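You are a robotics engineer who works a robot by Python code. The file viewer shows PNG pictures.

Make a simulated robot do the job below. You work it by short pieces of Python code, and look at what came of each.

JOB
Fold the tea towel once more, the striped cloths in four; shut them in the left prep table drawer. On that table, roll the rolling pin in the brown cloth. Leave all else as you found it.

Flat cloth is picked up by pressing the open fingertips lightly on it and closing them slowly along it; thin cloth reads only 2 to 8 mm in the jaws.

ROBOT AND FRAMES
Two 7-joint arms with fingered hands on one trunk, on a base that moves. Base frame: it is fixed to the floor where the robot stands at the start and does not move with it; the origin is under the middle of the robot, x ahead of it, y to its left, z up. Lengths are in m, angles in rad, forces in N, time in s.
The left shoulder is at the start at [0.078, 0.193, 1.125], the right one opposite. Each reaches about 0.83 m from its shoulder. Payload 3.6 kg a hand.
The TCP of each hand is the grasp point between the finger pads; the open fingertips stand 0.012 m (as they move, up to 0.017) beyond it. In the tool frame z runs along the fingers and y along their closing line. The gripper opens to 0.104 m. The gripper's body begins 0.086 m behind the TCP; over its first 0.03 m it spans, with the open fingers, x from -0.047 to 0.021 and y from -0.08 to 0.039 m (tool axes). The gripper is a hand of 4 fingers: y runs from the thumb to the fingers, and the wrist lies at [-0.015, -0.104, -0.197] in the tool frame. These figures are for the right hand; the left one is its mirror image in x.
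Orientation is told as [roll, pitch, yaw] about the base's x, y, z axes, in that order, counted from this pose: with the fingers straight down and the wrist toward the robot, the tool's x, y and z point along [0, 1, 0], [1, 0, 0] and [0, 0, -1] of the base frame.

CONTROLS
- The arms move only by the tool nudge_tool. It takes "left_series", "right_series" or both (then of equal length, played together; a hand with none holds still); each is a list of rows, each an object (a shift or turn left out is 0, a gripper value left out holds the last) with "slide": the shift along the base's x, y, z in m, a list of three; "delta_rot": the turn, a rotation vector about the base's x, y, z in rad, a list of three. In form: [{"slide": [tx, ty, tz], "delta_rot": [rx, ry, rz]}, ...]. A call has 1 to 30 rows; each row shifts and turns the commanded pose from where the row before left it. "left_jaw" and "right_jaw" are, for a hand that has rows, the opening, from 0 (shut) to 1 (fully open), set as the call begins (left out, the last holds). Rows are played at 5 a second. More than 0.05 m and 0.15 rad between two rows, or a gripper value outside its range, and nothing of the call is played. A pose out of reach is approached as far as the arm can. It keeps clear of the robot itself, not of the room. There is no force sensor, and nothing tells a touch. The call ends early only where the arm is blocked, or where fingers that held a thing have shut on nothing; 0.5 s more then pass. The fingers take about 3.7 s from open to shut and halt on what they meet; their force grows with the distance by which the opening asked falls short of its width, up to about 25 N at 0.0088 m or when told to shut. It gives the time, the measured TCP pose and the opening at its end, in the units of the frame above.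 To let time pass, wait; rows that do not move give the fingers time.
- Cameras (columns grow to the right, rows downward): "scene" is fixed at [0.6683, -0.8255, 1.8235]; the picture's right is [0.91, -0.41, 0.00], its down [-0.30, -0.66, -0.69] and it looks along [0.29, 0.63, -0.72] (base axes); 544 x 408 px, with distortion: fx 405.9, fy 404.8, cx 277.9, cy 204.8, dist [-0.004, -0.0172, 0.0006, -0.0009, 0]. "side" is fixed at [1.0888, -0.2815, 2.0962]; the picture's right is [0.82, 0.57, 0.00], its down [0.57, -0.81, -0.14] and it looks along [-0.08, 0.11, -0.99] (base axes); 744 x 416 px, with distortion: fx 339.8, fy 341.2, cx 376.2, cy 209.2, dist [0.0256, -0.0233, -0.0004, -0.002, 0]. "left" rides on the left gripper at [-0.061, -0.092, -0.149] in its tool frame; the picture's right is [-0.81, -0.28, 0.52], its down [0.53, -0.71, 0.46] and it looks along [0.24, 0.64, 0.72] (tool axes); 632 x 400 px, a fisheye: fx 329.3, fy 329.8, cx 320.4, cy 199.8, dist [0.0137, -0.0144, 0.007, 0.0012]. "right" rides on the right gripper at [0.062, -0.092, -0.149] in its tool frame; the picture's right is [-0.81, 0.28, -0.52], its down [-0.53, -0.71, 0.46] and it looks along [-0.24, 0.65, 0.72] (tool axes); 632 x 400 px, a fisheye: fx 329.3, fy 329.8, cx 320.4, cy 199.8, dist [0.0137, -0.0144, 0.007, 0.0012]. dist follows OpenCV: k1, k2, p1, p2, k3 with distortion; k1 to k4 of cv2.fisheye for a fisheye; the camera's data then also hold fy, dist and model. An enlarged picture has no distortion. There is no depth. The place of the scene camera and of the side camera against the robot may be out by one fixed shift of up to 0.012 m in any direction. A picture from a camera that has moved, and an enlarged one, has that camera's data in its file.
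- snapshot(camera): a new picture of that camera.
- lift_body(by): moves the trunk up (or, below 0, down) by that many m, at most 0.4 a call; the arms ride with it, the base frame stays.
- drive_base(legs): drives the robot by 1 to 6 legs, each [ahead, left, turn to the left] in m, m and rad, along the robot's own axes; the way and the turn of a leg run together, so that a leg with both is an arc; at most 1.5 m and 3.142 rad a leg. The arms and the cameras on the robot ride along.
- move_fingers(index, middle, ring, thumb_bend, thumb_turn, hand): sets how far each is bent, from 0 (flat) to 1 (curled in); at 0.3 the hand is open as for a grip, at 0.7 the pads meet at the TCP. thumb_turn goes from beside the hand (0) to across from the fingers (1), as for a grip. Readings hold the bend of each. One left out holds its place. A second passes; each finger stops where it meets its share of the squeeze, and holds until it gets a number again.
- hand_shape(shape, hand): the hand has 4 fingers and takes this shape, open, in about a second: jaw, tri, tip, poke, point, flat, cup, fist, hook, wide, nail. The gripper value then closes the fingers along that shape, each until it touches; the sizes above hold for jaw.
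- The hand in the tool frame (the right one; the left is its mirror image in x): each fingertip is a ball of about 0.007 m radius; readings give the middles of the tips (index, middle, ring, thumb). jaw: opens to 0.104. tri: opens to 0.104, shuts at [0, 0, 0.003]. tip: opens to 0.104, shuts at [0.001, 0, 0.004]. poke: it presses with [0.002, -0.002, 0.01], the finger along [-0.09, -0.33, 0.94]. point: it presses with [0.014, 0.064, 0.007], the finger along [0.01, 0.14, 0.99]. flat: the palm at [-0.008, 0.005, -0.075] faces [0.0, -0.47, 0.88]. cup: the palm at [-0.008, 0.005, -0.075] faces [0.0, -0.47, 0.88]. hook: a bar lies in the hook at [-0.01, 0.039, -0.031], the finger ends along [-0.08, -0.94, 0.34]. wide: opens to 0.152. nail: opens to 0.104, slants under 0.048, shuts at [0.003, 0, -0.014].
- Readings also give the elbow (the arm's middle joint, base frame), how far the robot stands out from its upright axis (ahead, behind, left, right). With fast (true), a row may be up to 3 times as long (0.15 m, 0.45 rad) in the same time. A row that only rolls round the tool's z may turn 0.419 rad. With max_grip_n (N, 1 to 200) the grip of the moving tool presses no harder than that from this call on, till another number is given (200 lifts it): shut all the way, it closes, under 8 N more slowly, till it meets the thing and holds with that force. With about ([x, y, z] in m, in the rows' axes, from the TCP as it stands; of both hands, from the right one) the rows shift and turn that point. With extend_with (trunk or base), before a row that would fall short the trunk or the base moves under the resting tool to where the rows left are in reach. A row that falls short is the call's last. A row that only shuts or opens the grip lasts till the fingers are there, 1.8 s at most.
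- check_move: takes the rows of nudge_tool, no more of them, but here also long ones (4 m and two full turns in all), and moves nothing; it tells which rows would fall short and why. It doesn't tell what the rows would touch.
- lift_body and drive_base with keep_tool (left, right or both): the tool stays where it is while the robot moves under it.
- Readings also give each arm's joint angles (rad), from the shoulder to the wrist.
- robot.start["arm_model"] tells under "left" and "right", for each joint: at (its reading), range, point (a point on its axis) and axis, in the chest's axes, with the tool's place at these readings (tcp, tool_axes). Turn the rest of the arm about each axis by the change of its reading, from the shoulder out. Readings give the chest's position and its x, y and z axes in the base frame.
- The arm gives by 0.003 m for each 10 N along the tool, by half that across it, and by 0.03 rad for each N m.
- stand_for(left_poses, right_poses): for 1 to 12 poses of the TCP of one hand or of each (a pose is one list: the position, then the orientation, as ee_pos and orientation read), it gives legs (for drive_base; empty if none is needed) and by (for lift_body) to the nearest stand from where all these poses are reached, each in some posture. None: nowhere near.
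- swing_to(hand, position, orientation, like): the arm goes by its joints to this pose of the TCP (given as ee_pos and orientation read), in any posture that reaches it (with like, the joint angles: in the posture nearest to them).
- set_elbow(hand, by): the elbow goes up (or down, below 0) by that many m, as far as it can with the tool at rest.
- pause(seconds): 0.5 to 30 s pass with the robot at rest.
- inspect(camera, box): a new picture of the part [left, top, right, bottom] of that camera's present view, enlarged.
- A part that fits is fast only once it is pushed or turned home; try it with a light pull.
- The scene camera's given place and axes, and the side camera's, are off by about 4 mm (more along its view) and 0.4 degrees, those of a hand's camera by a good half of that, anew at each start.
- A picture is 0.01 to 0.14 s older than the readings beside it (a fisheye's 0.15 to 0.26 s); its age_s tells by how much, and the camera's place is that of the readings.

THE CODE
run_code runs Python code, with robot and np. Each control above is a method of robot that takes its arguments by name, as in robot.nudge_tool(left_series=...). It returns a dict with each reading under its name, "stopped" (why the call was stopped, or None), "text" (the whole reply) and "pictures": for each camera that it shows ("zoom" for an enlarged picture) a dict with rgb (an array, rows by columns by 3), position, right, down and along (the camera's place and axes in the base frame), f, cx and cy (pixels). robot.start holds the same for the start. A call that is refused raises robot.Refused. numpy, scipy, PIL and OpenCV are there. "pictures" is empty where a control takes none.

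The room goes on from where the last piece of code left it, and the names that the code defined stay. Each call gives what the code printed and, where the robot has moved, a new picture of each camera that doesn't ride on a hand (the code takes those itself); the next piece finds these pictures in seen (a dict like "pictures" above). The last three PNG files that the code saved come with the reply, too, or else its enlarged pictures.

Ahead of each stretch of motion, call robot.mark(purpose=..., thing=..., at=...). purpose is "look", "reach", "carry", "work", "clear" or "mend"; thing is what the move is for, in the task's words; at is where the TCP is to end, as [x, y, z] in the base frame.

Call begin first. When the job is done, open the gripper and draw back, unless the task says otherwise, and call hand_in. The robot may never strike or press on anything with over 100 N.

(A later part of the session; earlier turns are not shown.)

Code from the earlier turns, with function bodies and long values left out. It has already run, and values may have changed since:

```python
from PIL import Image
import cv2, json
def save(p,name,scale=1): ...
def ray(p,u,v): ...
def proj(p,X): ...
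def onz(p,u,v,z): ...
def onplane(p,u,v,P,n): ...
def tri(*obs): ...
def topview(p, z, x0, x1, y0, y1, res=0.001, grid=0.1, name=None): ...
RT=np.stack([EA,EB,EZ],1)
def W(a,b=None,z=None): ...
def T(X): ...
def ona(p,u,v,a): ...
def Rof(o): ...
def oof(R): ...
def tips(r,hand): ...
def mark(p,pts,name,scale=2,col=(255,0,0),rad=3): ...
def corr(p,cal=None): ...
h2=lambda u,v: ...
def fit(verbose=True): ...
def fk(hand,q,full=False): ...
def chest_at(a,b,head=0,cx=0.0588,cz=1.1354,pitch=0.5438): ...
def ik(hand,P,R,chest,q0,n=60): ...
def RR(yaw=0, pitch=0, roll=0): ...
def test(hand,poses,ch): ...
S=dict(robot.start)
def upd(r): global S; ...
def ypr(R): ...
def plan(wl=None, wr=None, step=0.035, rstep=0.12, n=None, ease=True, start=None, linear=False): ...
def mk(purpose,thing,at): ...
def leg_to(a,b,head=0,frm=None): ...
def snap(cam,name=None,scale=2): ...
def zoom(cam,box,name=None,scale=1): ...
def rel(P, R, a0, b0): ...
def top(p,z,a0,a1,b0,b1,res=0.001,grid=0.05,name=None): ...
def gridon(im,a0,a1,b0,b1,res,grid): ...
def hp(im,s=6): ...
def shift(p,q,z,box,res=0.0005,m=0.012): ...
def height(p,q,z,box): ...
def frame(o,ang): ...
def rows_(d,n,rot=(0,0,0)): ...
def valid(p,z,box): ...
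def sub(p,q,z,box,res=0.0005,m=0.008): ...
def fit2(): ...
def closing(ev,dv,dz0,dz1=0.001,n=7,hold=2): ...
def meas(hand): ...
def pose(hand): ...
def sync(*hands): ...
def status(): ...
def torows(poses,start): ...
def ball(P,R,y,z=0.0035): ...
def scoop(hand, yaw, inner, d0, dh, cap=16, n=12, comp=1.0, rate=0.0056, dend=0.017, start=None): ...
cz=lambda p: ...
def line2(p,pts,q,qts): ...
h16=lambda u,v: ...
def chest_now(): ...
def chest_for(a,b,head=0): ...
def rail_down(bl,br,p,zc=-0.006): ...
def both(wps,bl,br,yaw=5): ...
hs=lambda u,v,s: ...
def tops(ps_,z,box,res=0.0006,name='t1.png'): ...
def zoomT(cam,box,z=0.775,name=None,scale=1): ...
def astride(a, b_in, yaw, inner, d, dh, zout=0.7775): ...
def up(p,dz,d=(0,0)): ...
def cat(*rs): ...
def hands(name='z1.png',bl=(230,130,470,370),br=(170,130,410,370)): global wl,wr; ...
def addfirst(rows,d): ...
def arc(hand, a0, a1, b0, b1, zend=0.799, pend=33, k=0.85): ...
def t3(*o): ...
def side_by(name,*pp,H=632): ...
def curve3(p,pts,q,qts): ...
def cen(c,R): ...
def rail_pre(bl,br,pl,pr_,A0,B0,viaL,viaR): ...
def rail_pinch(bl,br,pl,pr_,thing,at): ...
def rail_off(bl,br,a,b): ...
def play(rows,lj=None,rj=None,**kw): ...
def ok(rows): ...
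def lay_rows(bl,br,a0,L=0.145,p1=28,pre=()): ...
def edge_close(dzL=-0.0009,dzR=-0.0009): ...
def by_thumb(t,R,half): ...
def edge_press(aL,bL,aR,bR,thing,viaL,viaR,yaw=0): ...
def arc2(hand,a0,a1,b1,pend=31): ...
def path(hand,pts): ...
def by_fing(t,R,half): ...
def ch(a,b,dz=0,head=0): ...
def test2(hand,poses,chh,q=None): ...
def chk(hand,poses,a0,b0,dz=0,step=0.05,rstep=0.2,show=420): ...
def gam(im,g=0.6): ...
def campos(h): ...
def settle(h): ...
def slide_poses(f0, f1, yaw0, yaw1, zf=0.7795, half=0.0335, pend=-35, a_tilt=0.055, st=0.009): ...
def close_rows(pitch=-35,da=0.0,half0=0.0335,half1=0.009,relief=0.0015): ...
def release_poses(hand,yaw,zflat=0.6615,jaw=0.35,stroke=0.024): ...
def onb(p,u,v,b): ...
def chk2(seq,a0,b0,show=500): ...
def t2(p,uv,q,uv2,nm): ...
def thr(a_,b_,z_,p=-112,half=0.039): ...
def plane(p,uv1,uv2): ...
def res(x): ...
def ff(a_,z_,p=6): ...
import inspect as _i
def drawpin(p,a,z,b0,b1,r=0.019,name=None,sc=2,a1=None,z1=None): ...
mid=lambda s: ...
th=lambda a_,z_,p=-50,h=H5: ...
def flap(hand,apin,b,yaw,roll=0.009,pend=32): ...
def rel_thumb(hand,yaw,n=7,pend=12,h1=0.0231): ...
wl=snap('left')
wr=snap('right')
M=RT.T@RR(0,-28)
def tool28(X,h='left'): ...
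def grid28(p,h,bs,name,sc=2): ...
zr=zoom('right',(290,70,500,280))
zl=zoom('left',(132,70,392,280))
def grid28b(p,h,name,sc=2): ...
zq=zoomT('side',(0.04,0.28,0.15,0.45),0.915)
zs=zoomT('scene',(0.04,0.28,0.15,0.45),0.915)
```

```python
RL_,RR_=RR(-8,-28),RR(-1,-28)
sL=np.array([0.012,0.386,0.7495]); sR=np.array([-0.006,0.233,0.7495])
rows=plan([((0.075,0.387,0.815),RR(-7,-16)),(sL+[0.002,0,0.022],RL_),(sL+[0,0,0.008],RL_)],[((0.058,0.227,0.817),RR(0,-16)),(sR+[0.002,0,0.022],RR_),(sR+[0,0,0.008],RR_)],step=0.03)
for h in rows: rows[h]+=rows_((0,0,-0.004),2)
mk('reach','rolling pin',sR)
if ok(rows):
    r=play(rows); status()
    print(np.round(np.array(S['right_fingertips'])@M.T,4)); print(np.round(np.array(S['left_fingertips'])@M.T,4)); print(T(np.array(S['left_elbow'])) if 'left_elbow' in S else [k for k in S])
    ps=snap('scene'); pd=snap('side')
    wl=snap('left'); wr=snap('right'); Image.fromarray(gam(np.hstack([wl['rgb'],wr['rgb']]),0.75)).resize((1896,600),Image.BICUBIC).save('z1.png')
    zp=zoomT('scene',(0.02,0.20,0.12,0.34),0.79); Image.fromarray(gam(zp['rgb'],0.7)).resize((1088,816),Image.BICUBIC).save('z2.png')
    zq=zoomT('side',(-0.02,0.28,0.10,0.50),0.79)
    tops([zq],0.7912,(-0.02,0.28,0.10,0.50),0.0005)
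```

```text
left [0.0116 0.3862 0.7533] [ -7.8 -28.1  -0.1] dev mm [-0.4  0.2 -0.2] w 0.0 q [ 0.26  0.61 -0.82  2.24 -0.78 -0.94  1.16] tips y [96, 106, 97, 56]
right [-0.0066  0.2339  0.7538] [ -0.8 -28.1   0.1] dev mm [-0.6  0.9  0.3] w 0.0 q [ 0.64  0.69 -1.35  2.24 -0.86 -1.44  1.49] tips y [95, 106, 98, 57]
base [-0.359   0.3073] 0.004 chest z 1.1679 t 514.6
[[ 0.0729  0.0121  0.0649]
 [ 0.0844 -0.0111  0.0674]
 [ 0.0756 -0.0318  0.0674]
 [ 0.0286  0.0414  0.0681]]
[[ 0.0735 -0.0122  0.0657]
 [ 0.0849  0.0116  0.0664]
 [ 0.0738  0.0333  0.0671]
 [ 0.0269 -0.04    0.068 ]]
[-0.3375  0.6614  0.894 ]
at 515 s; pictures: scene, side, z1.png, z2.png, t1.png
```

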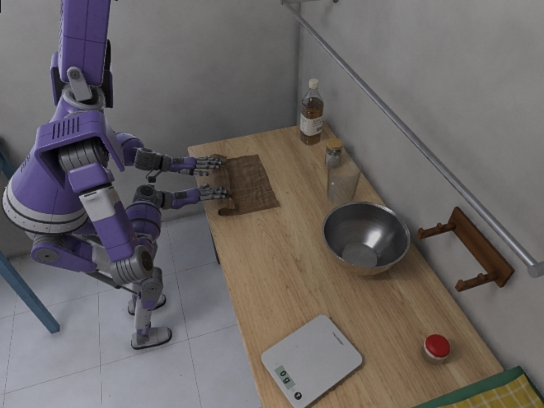

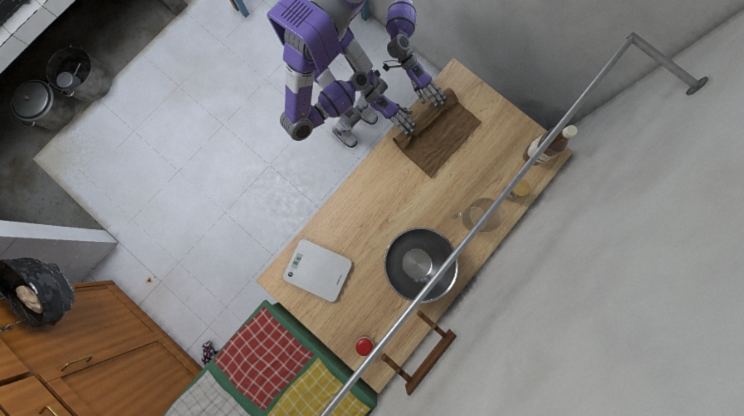

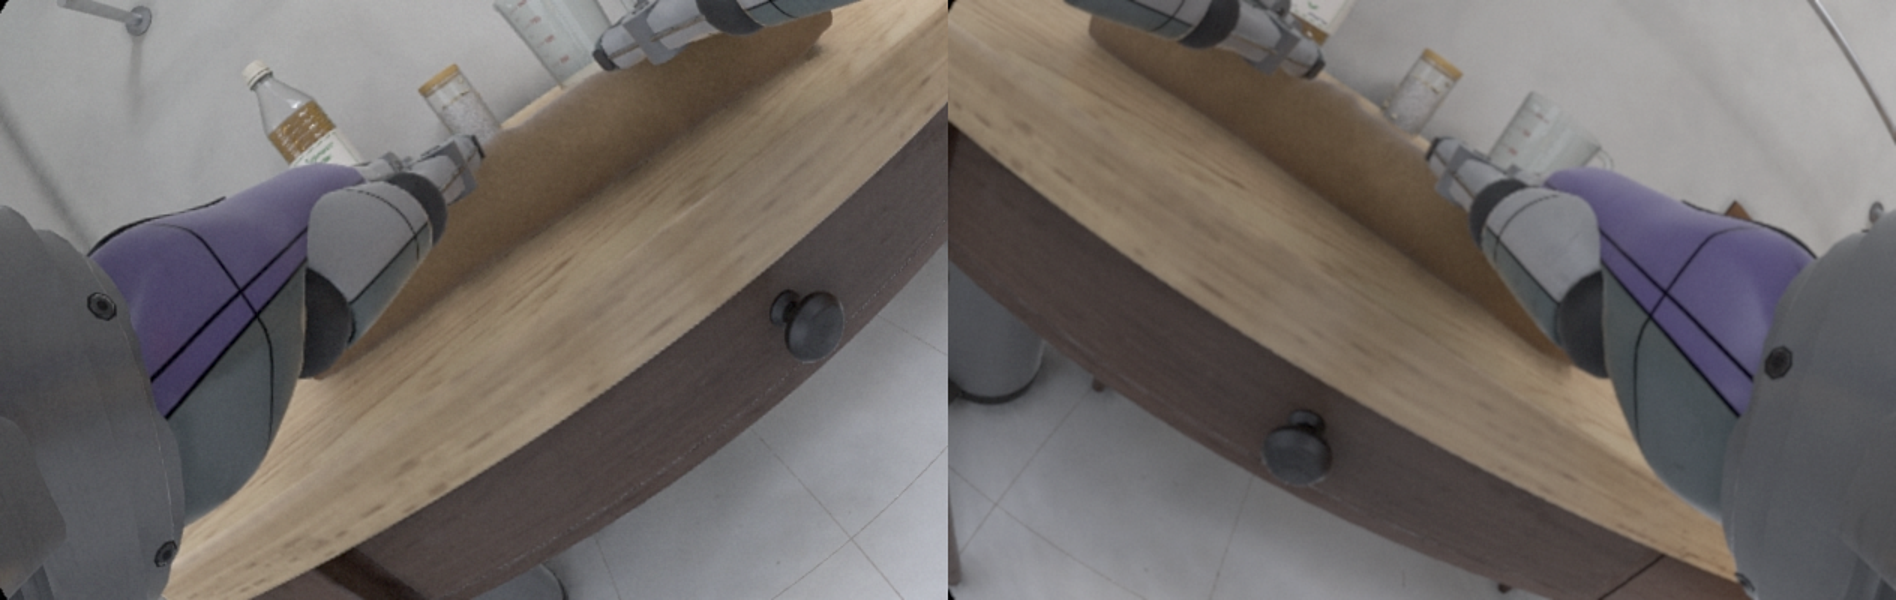

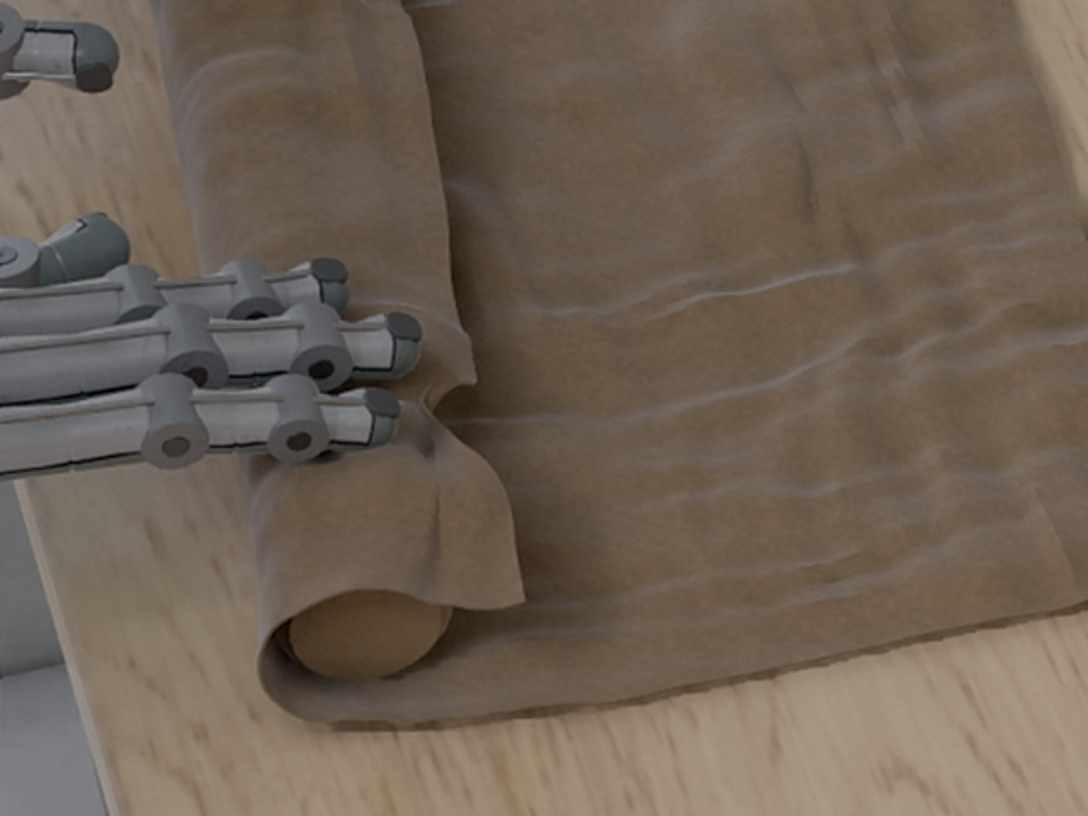

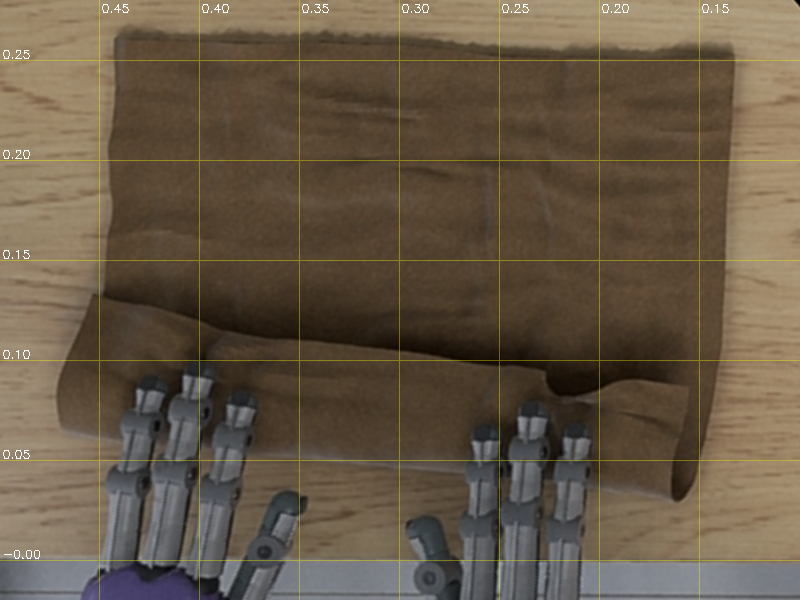

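```python
def look_roll(a0=0.02,a1=0.22):
    global ps,pd,wl,wr,zp,zq
    ps=snap('scene'); pd=snap('side')
    wl=snap('left'); wr=snap('right'); Image.fromarray(gam(np.hstack([wl['rgb'],wr['rgb']]),0.75)).resize((1896,600),Image.BICUBIC).save('z1.png')
    zp=zoomT('scene',(a0,a1,0.12,0.34),0.79); Image.fromarray(gam(zp['rgb'],0.7)).resize((1088,816),Image.BICUBIC).save('z2.png')
    zq=zoomT('side',(-0.02,0.34,0.10,0.50),0.79)
    zq=dict(zq); zq['rgb']=gam(zq['rgb'],0.75); tops([zq],0.7912,(-0.02,0.36,0.10,0.50),0.0005)
eb=np.array([np.cos(np.radians(-5)),np.sin(np.radians(-5)),0])
pl=pose('left'); pr=pose('right')
rows=plan([(pl[0]+0.066*eb+[0,0,-0.0035],pl[1])],[(pr[0]+0.071*eb+[0,0,-0.0035],pr[1])],step=0.011,start={'left':up(pl,-0.0035),'right':up(pr,-0.0035)})
for h in rows: rows[h]=rows_((0,0,-0.0035),2)+rows[h]
mk('work','rolling pin in the brown cloth',pr[0]+0.071*eb)
if ok(rows):
    r=play(rows); status(); print(np.round(np.array(S['right_fingertips'])@M.T,4))
    look_roll()
```

```text
left [0.0776 0.3805 0.7502] [ -7.8 -28.1  -0.1] dev mm [-0.2  0.3  0.2] w 0.0 q [ 0.44  0.54 -0.79  2.11 -0.61 -0.91  1.08] tips y [96, 106, 97, 56]
right [0.0642 0.2273 0.7505] [ -0.9 -28.1   0.1] dev mm [-0.6  0.4  0.5] w 0.0 q [ 0.76  0.67 -1.25  2.12 -0.68 -1.32  1.48] tips y [94, 106, 98, 57]
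base [-0.359   0.3073] 0.004 chest z 1.1677 t 517.3
[[ 0.0732  0.0123  0.0632]
 [ 0.0844 -0.0111  0.0674]
 [ 0.0756 -0.0318  0.0674]
 [ 0.0286  0.0414  0.0681]]
at 517 s; pictures: scene, side, z1.png, z2.png, t1.png
```

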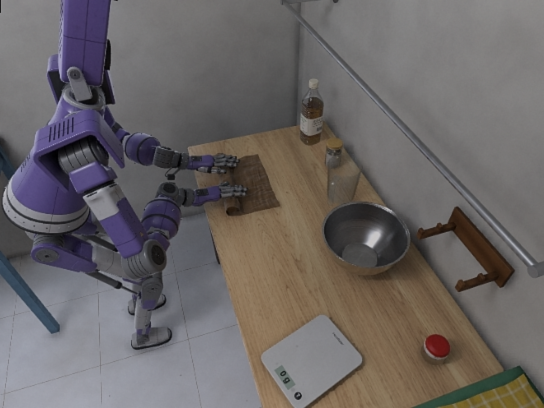

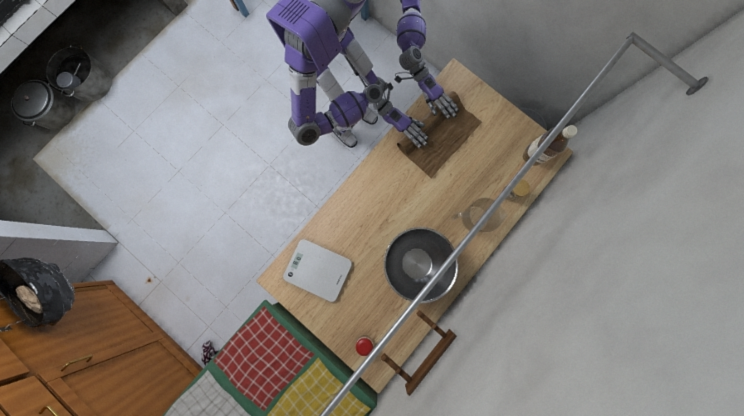

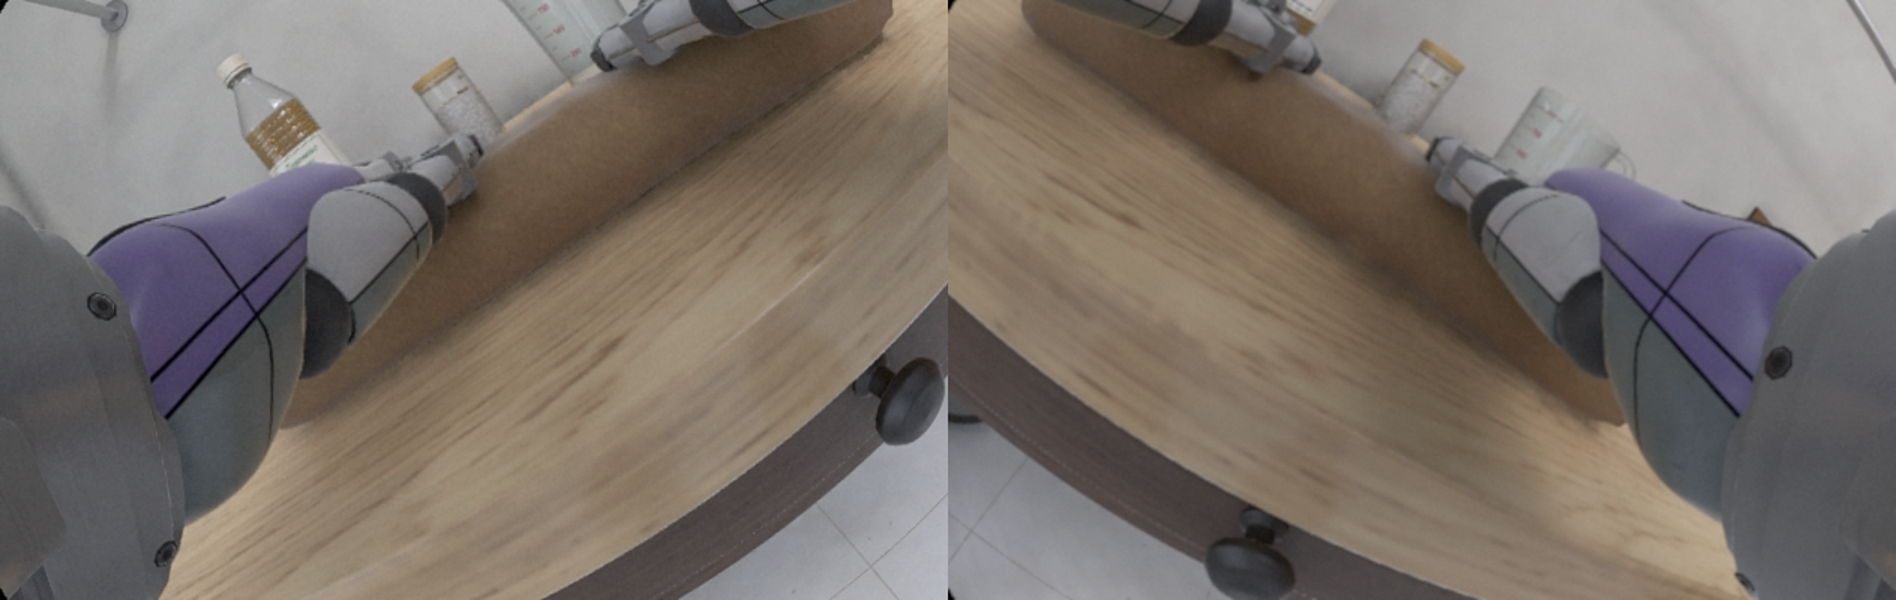

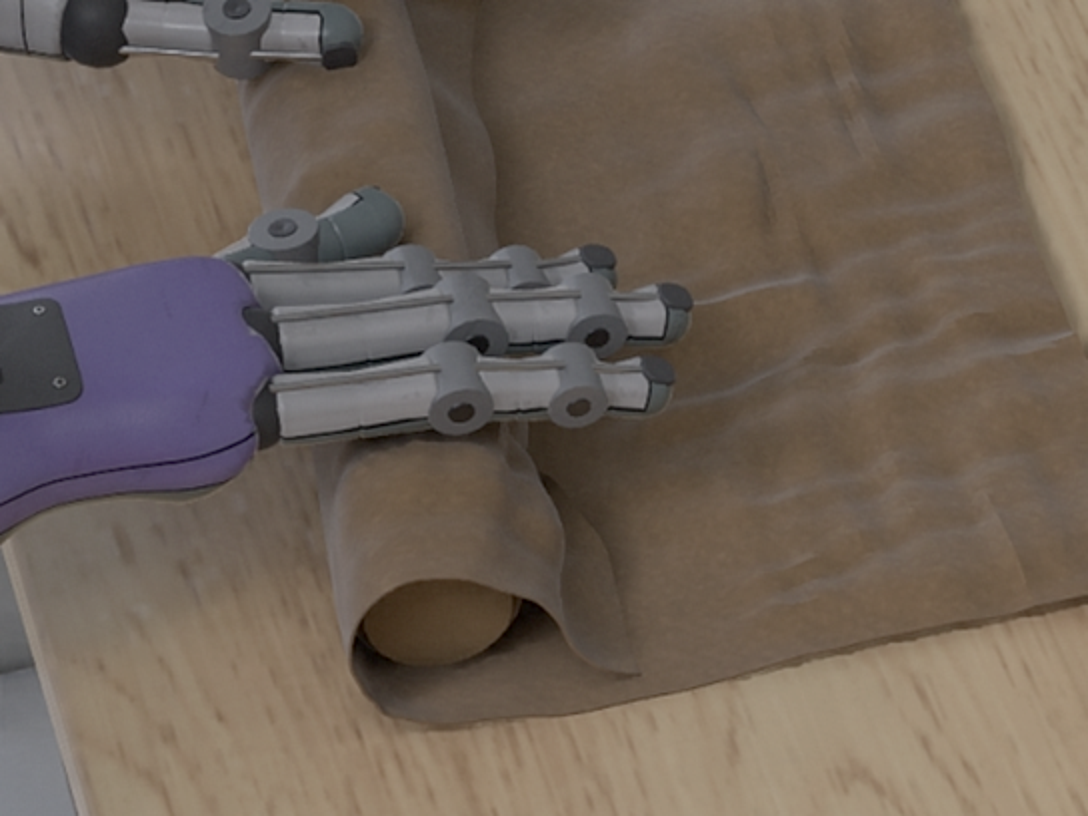

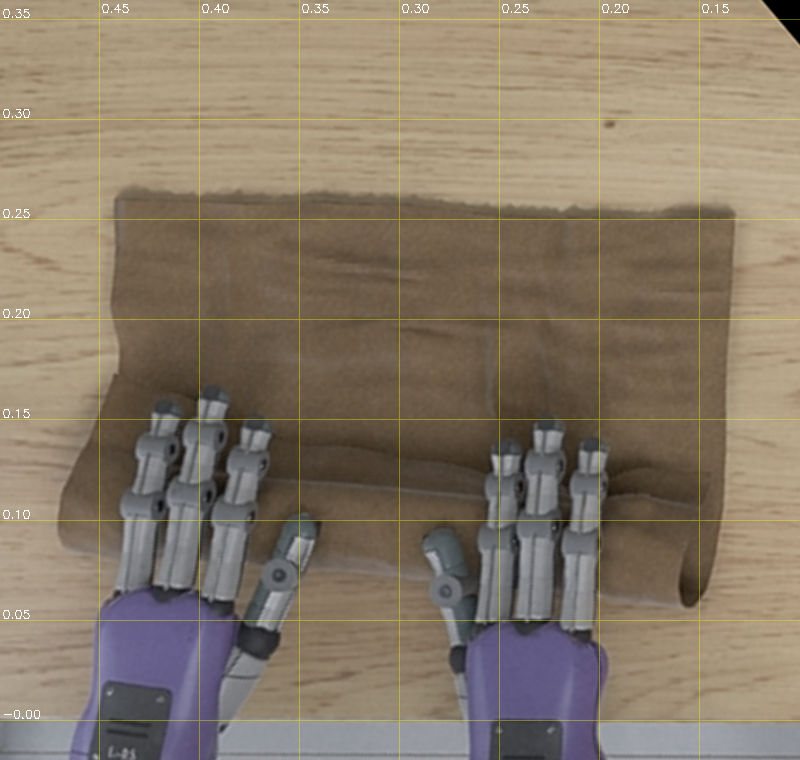

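```python
pl=pose('left'); pr=pose('right'); dz=-0.0035
rows=plan([(pl[0]+0.066*eb+[0,0,dz],pl[1])],[(pr[0]+0.070*eb+[0,0,dz],pr[1])],step=0.011,start={'left':up(pl,dz),'right':up(pr,dz)})
for h in rows: rows[h]=rows_((0,0,dz),1)+rows[h]
mk('work','rolling pin in the brown cloth',pr[0]+0.070*eb)
if ok(rows):
    r=play(rows); status(); print(np.round(np.array(S['right_fingertips'])@M.T,4))
    look_roll(0.04,0.24)
```

```text
left [0.1432 0.3747 0.7496] [ -7.5 -28.2  -0.5] dev mm [-0.3  0.2  3.1] w 0.0 q [ 0.62  0.48 -0.79  1.93 -0.47 -0.87  1.03] tips y [96, 106, 97, 56]
right [0.1344 0.222  0.7498] [ -1.  -28.3   0.7] dev mm [-0.   1.3  3.3] w 0.0 q [ 0.89  0.64 -1.19  1.96 -0.54 -1.19  1.47] tips y [94, 106, 98, 56]
base [-0.359   0.3073] 0.004 chest z 1.1673 t 519.8
[[ 0.0732  0.0123  0.0632]
 [ 0.0844 -0.0111  0.0674]
 [ 0.0756 -0.0318  0.0674]
 [ 0.027   0.0389  0.068 ]]
at 520 s; pictures: scene, side, z1.png, z2.png, t1.png
```

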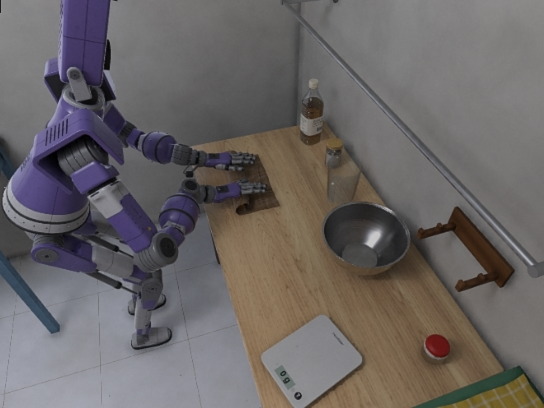

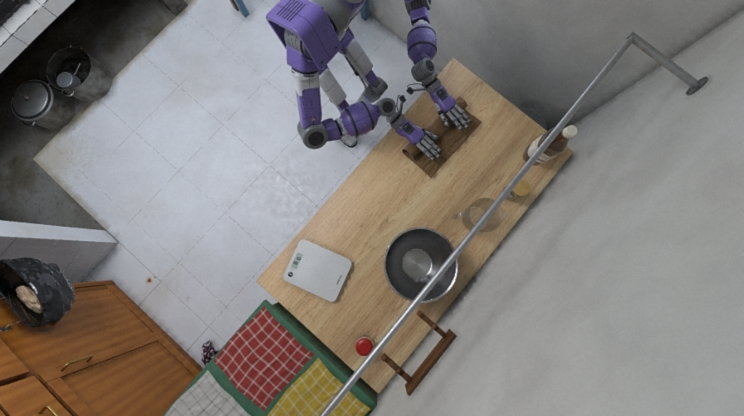

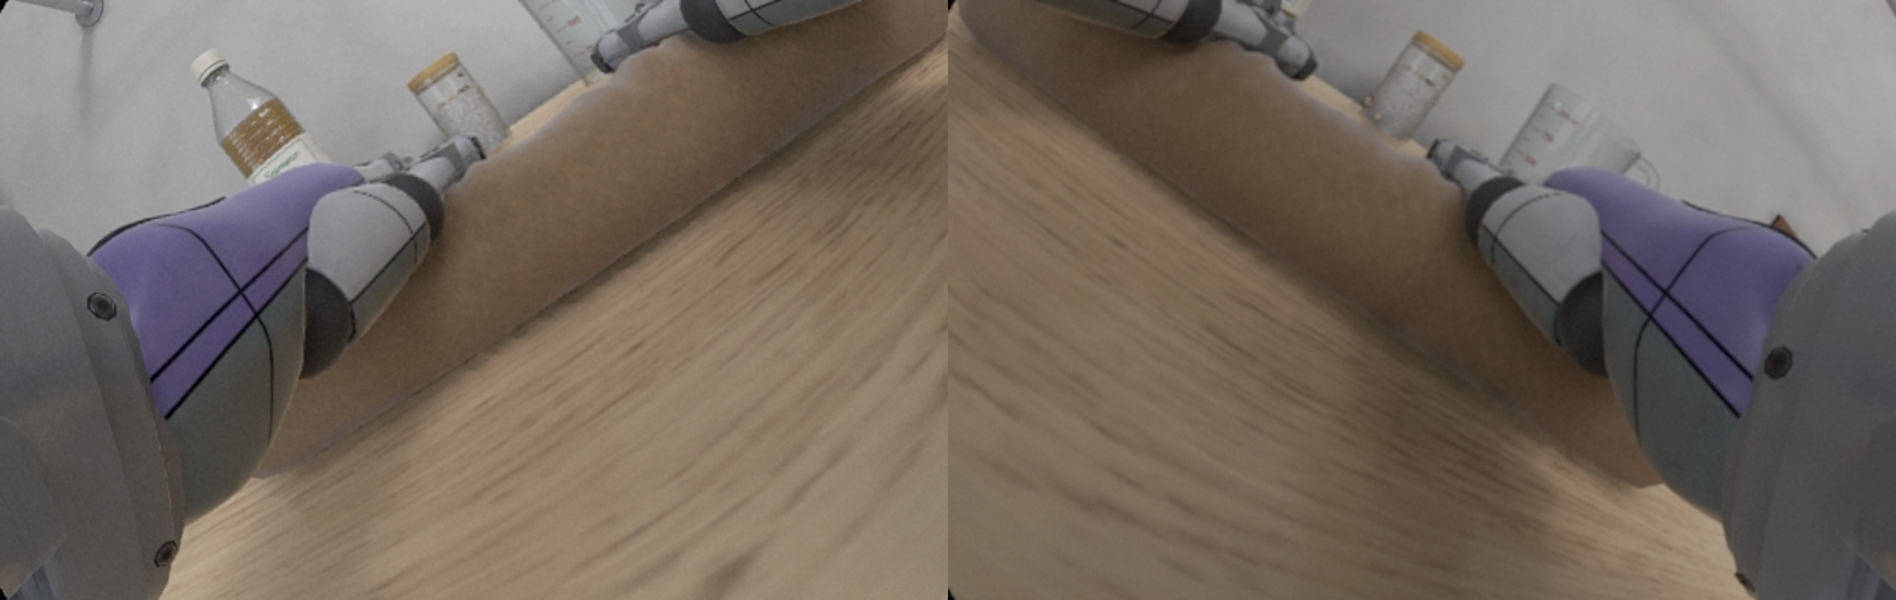

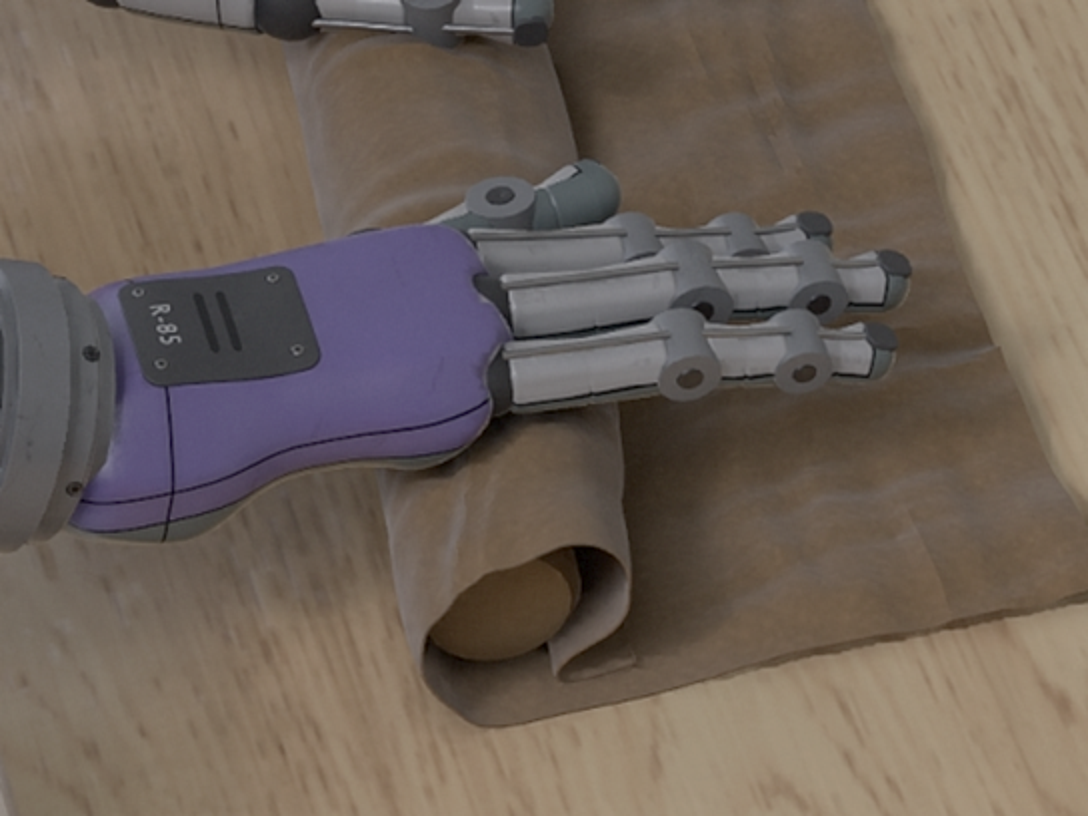

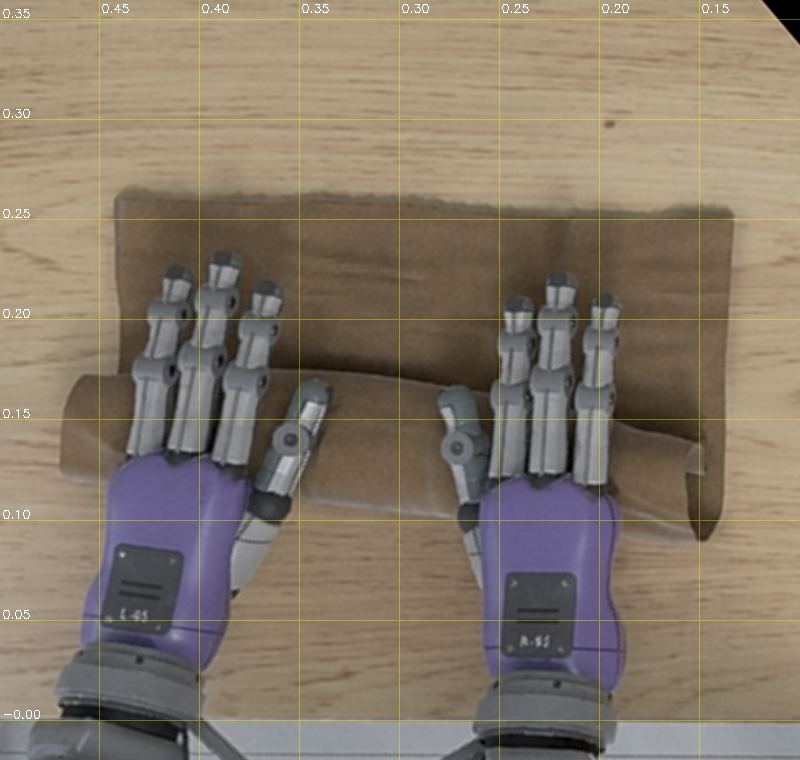

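```python
pl=pose('left'); pr=pose('right')
rows=plan([(pl[0]+0.05*eb+[0,0,0.003],pl[1]),(pl[0]+0.106*eb+[0,0,0.0035],pl[1])],[(pr[0]+0.055*eb+[0,0,0.003],pr[1]),(pr[0]+0.116*eb+[0,0,0.0035],pr[1])],step=0.012)
mk('work','rolling pin in the brown cloth',pr[0]+0.116*eb)
if ok(rows):
    r=play(rows); status(); print(np.round(np.array(S['right_fingertips'])@M.T,4))
    look_roll(0.08,0.28)
```

```text
left [0.2487 0.3654 0.7508] [ -7.8 -27.8  -0.1] dev mm [-0.4  0.1  0.8] w 0.0 q [ 0.9   0.35 -0.8   1.57 -0.31 -0.76  0.96] tips y [96, 106, 97, 57]
right [0.2503 0.2116 0.7509] [ -0.9 -28.1   0.1] dev mm [0.3 1.  0.9] w 0.0 q [ 1.11  0.52 -1.14  1.6  -0.36 -0.96  1.41] tips y [93, 106, 98, 57]
base [-0.359   0.3073] 0.004 chest z 1.1674 t 522.9
[[ 0.0718  0.012   0.0637]
 [ 0.0844 -0.0111  0.0674]
 [ 0.0756 -0.0318  0.0674]
 [ 0.0284  0.0398  0.0681]]
at 524 s; pictures: scene, side, z1.png, z2.png, t1.png
```

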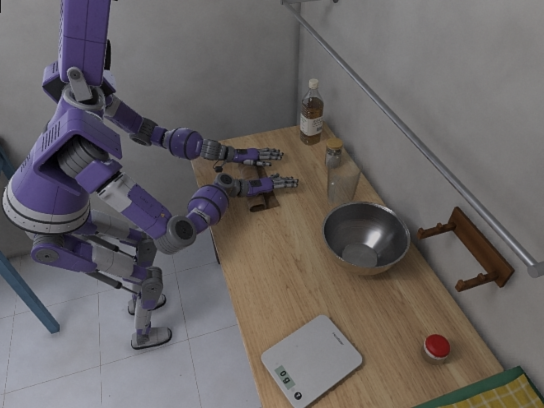

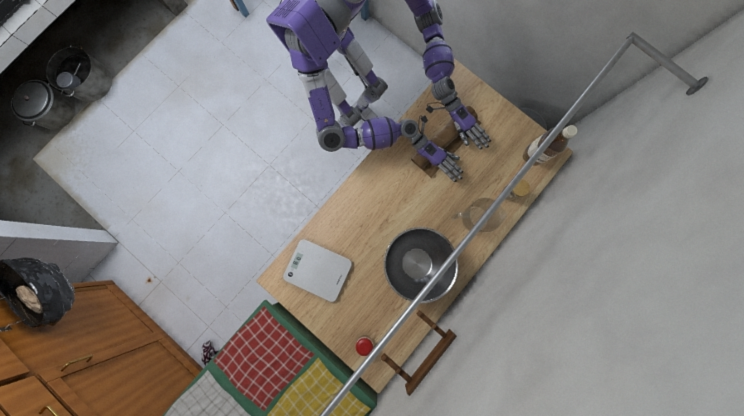

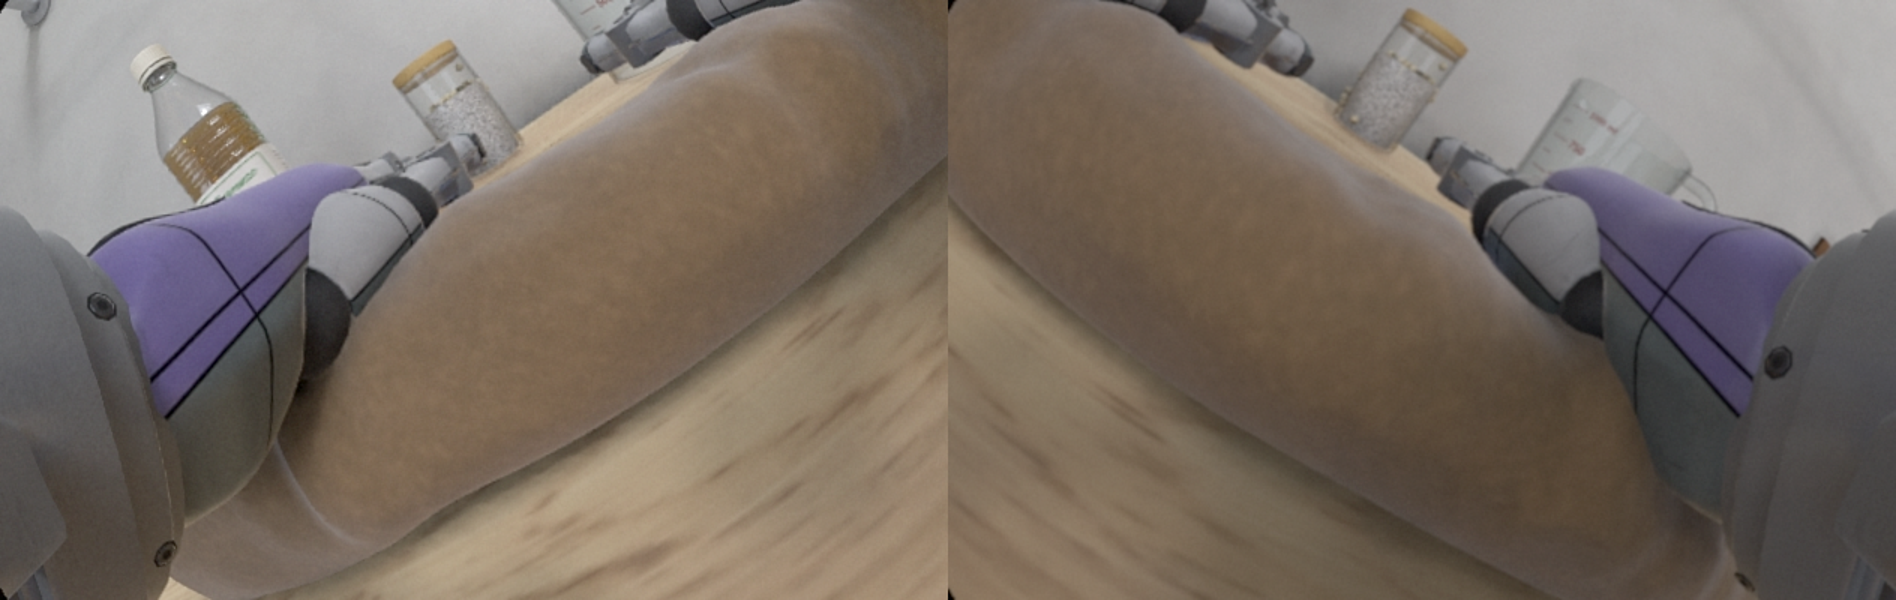

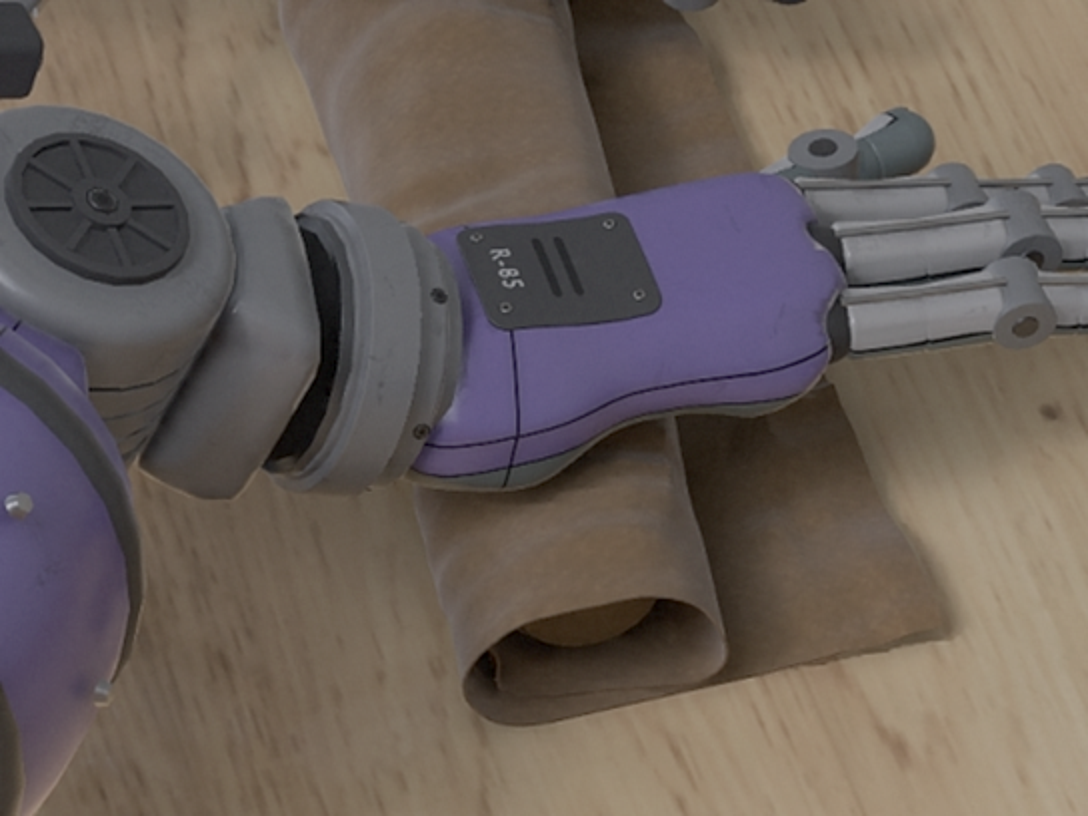

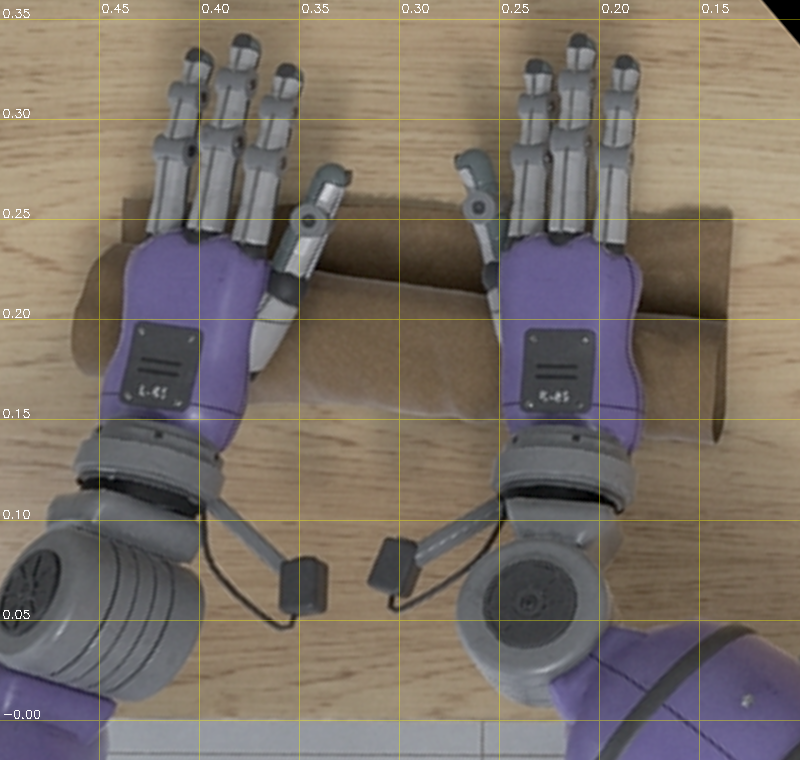

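```python
pl=pose('left'); pr=pose('right')
sL=np.array([0.137,0.372,0.7505]); sR=np.array([0.117,0.222,0.7505])
rows=plan([up(pl,0.012),(pl[0]+[-0.025,0.002,0.026],RL_),(sL+[0.02,-0.001,0.026],RL_),(sL+[0,0,0.014],RL_)],[up(pr,0.012),(pr[0]+[-0.028,0.002,0.026],RR_),(sR+[0.02,-0.001,0.026],RR_),(sR+[0,0,0.014],RR_)],step=0.022)
mk('reach','rolling pin in the brown cloth',sR)
if ok(rows):
    r=play(rows); status()
    look_roll(0.10,0.30)
```

```text
left [0.1366 0.3717 0.7654] [ -7.8 -28.2   0. ] dev mm [-0.4 -0.3  0.9] w 0.0 q [ 0.64  0.5  -0.82  2.   -0.46 -0.93  1.03] tips y [96, 106, 97, 56]
right [0.1173 0.2226 0.7651] [ -0.9 -28.2   0.1] dev mm [0.3 0.6 0.6] w 0.0 q [ 0.89  0.66 -1.21  2.05 -0.54 -1.26  1.44] tips y [93, 106, 98, 57]
base [-0.359   0.3073] 0.004 chest z 1.1681 t 526.2
at 526 s; pictures: scene, side, z1.png, z2.png, t1.png
```

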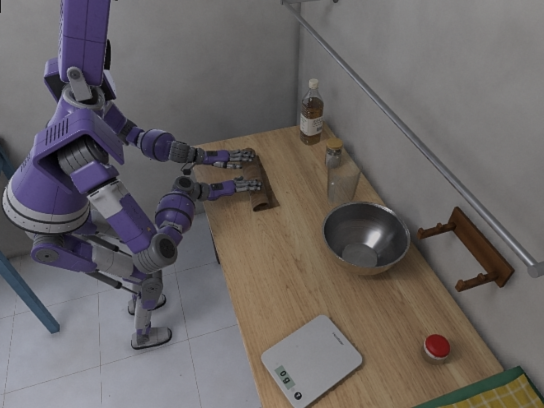

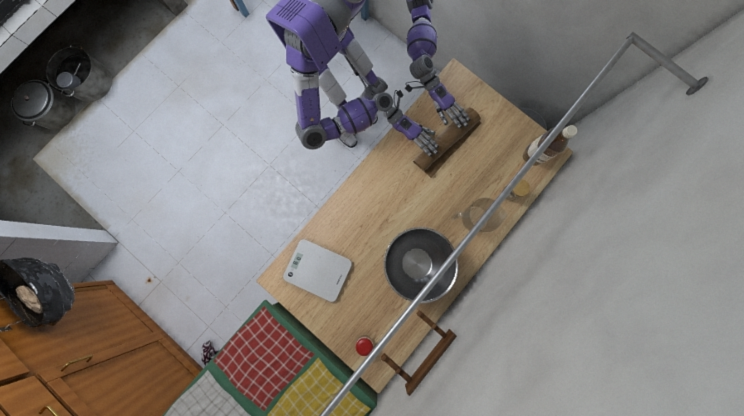

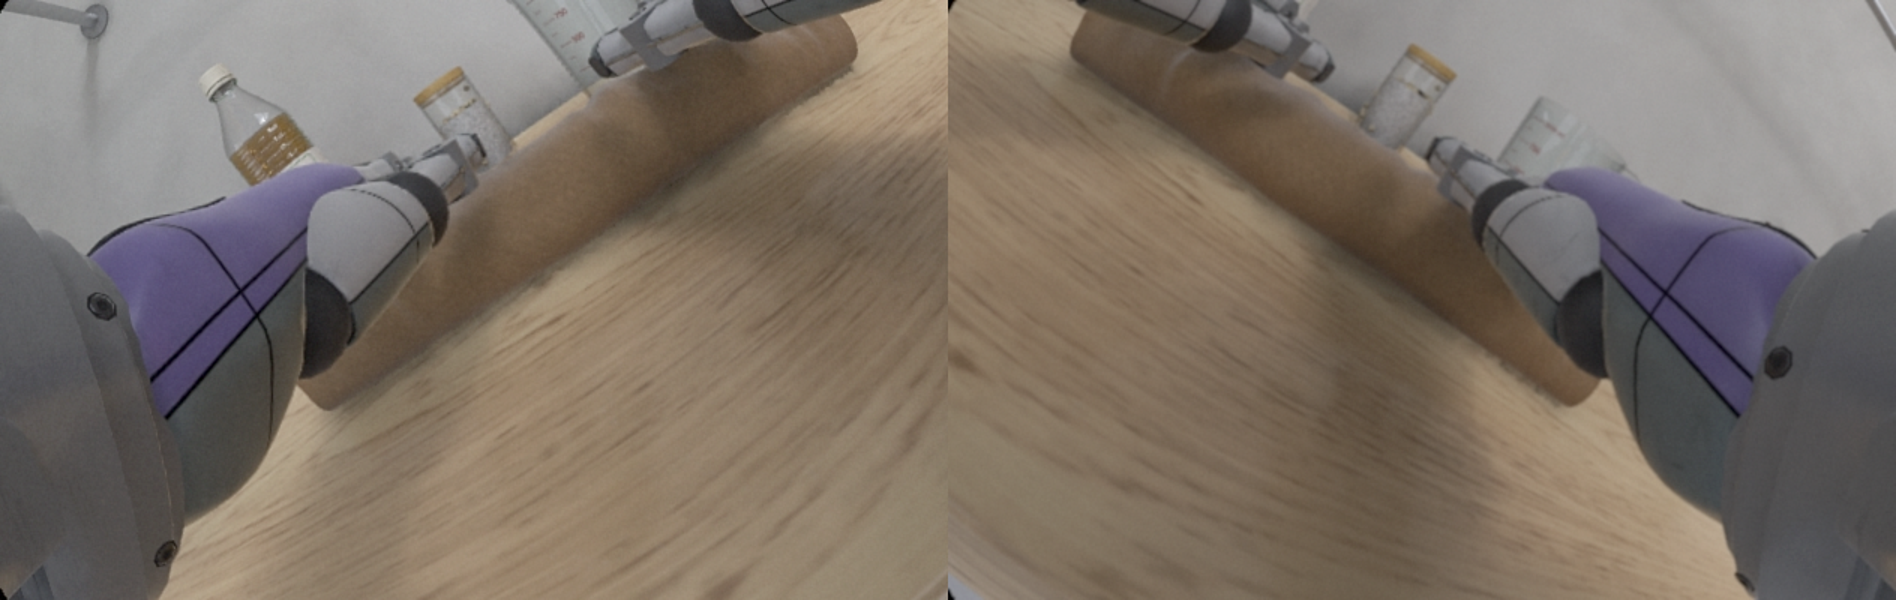

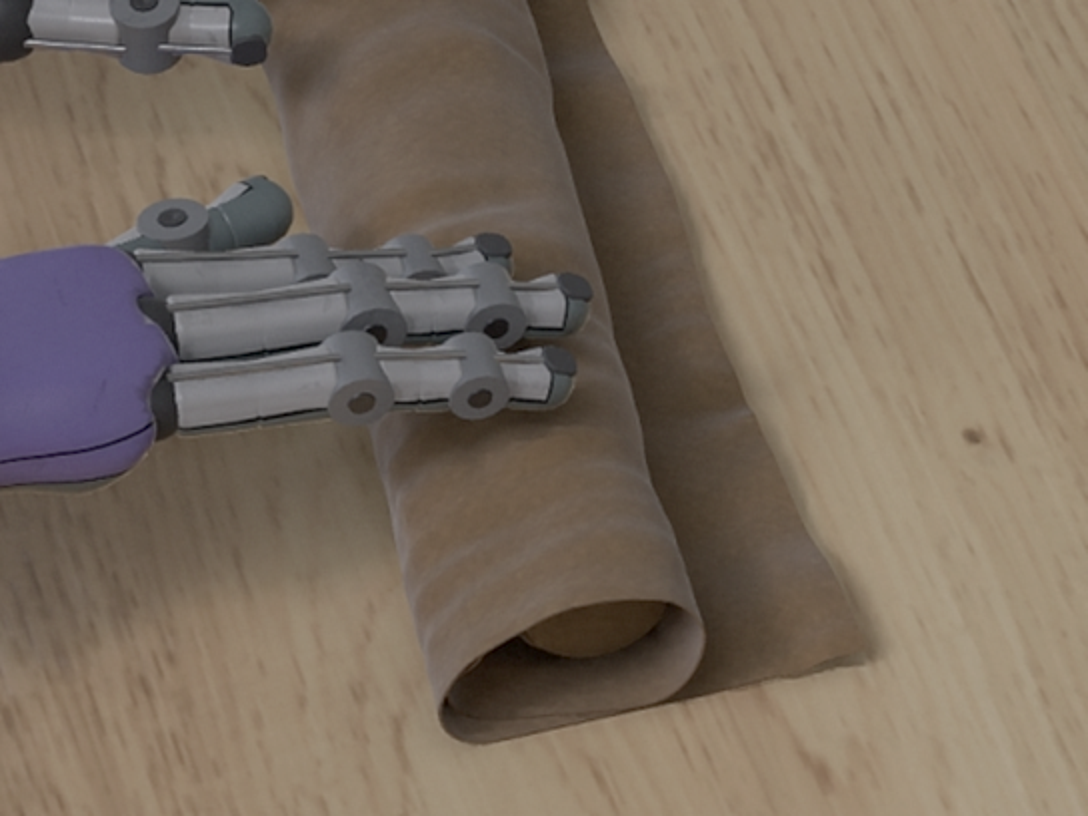

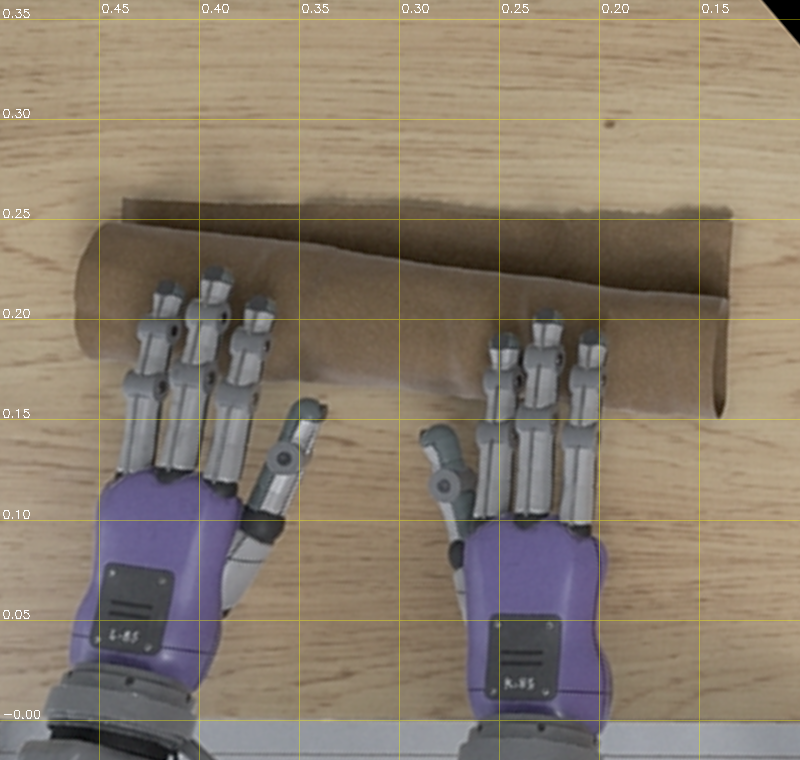

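```python
eb=np.array([np.cos(np.radians(-5)),np.sin(np.radians(-5)),0])
sL=np.array([0.145,0.3715,0.7505]); sR=np.array([0.125,0.2215,0.7505])
r1=plan([(sL+[0,0,0.005],RL_),(sL,RL_)],[(sR+[0,0,0.005],RR_),(sR,RR_)],step=0.006)
r2=plan([(sL+0.04*eb+[0,0,-0.002],RL_),(sL+0.100*eb+[0,0,-0.001],RL_)],[(sR+0.043*eb+[0,0,-0.002],RR_),(sR+0.108*eb+[0,0,-0.001],RR_)],step=0.012,start={'left':(sL,RL_),'right':(sR,RR_)})
rows={h:r1[h]+r2[h] for h in r1}
mk('work','rolling pin in the brown cloth',sR+0.108*eb)
if ok(rows):
    r=play(rows); status()
    look_roll(0.14,0.34)
```

```text
left [0.244  0.3629 0.7505] [ -7.7 -28.2  -0.2] dev mm [-0.6  0.1  1. ] w 0.0 q [ 0.9   0.36 -0.82  1.58 -0.34 -0.76  1.  ] tips y [96, 106, 97, 57]
right [0.2331 0.2132 0.751 ] [ -0.9 -28.2   0.2] dev mm [0.5 1.1 1.5] w 0.0 q [ 1.08  0.55 -1.16  1.66 -0.38 -1.    1.43] tips y [96, 106, 98, 57]
base [-0.359   0.3073] 0.004 chest z 1.168 t 530.1
at 530 s; pictures: scene, side, z1.png, z2.png, t1.png
```

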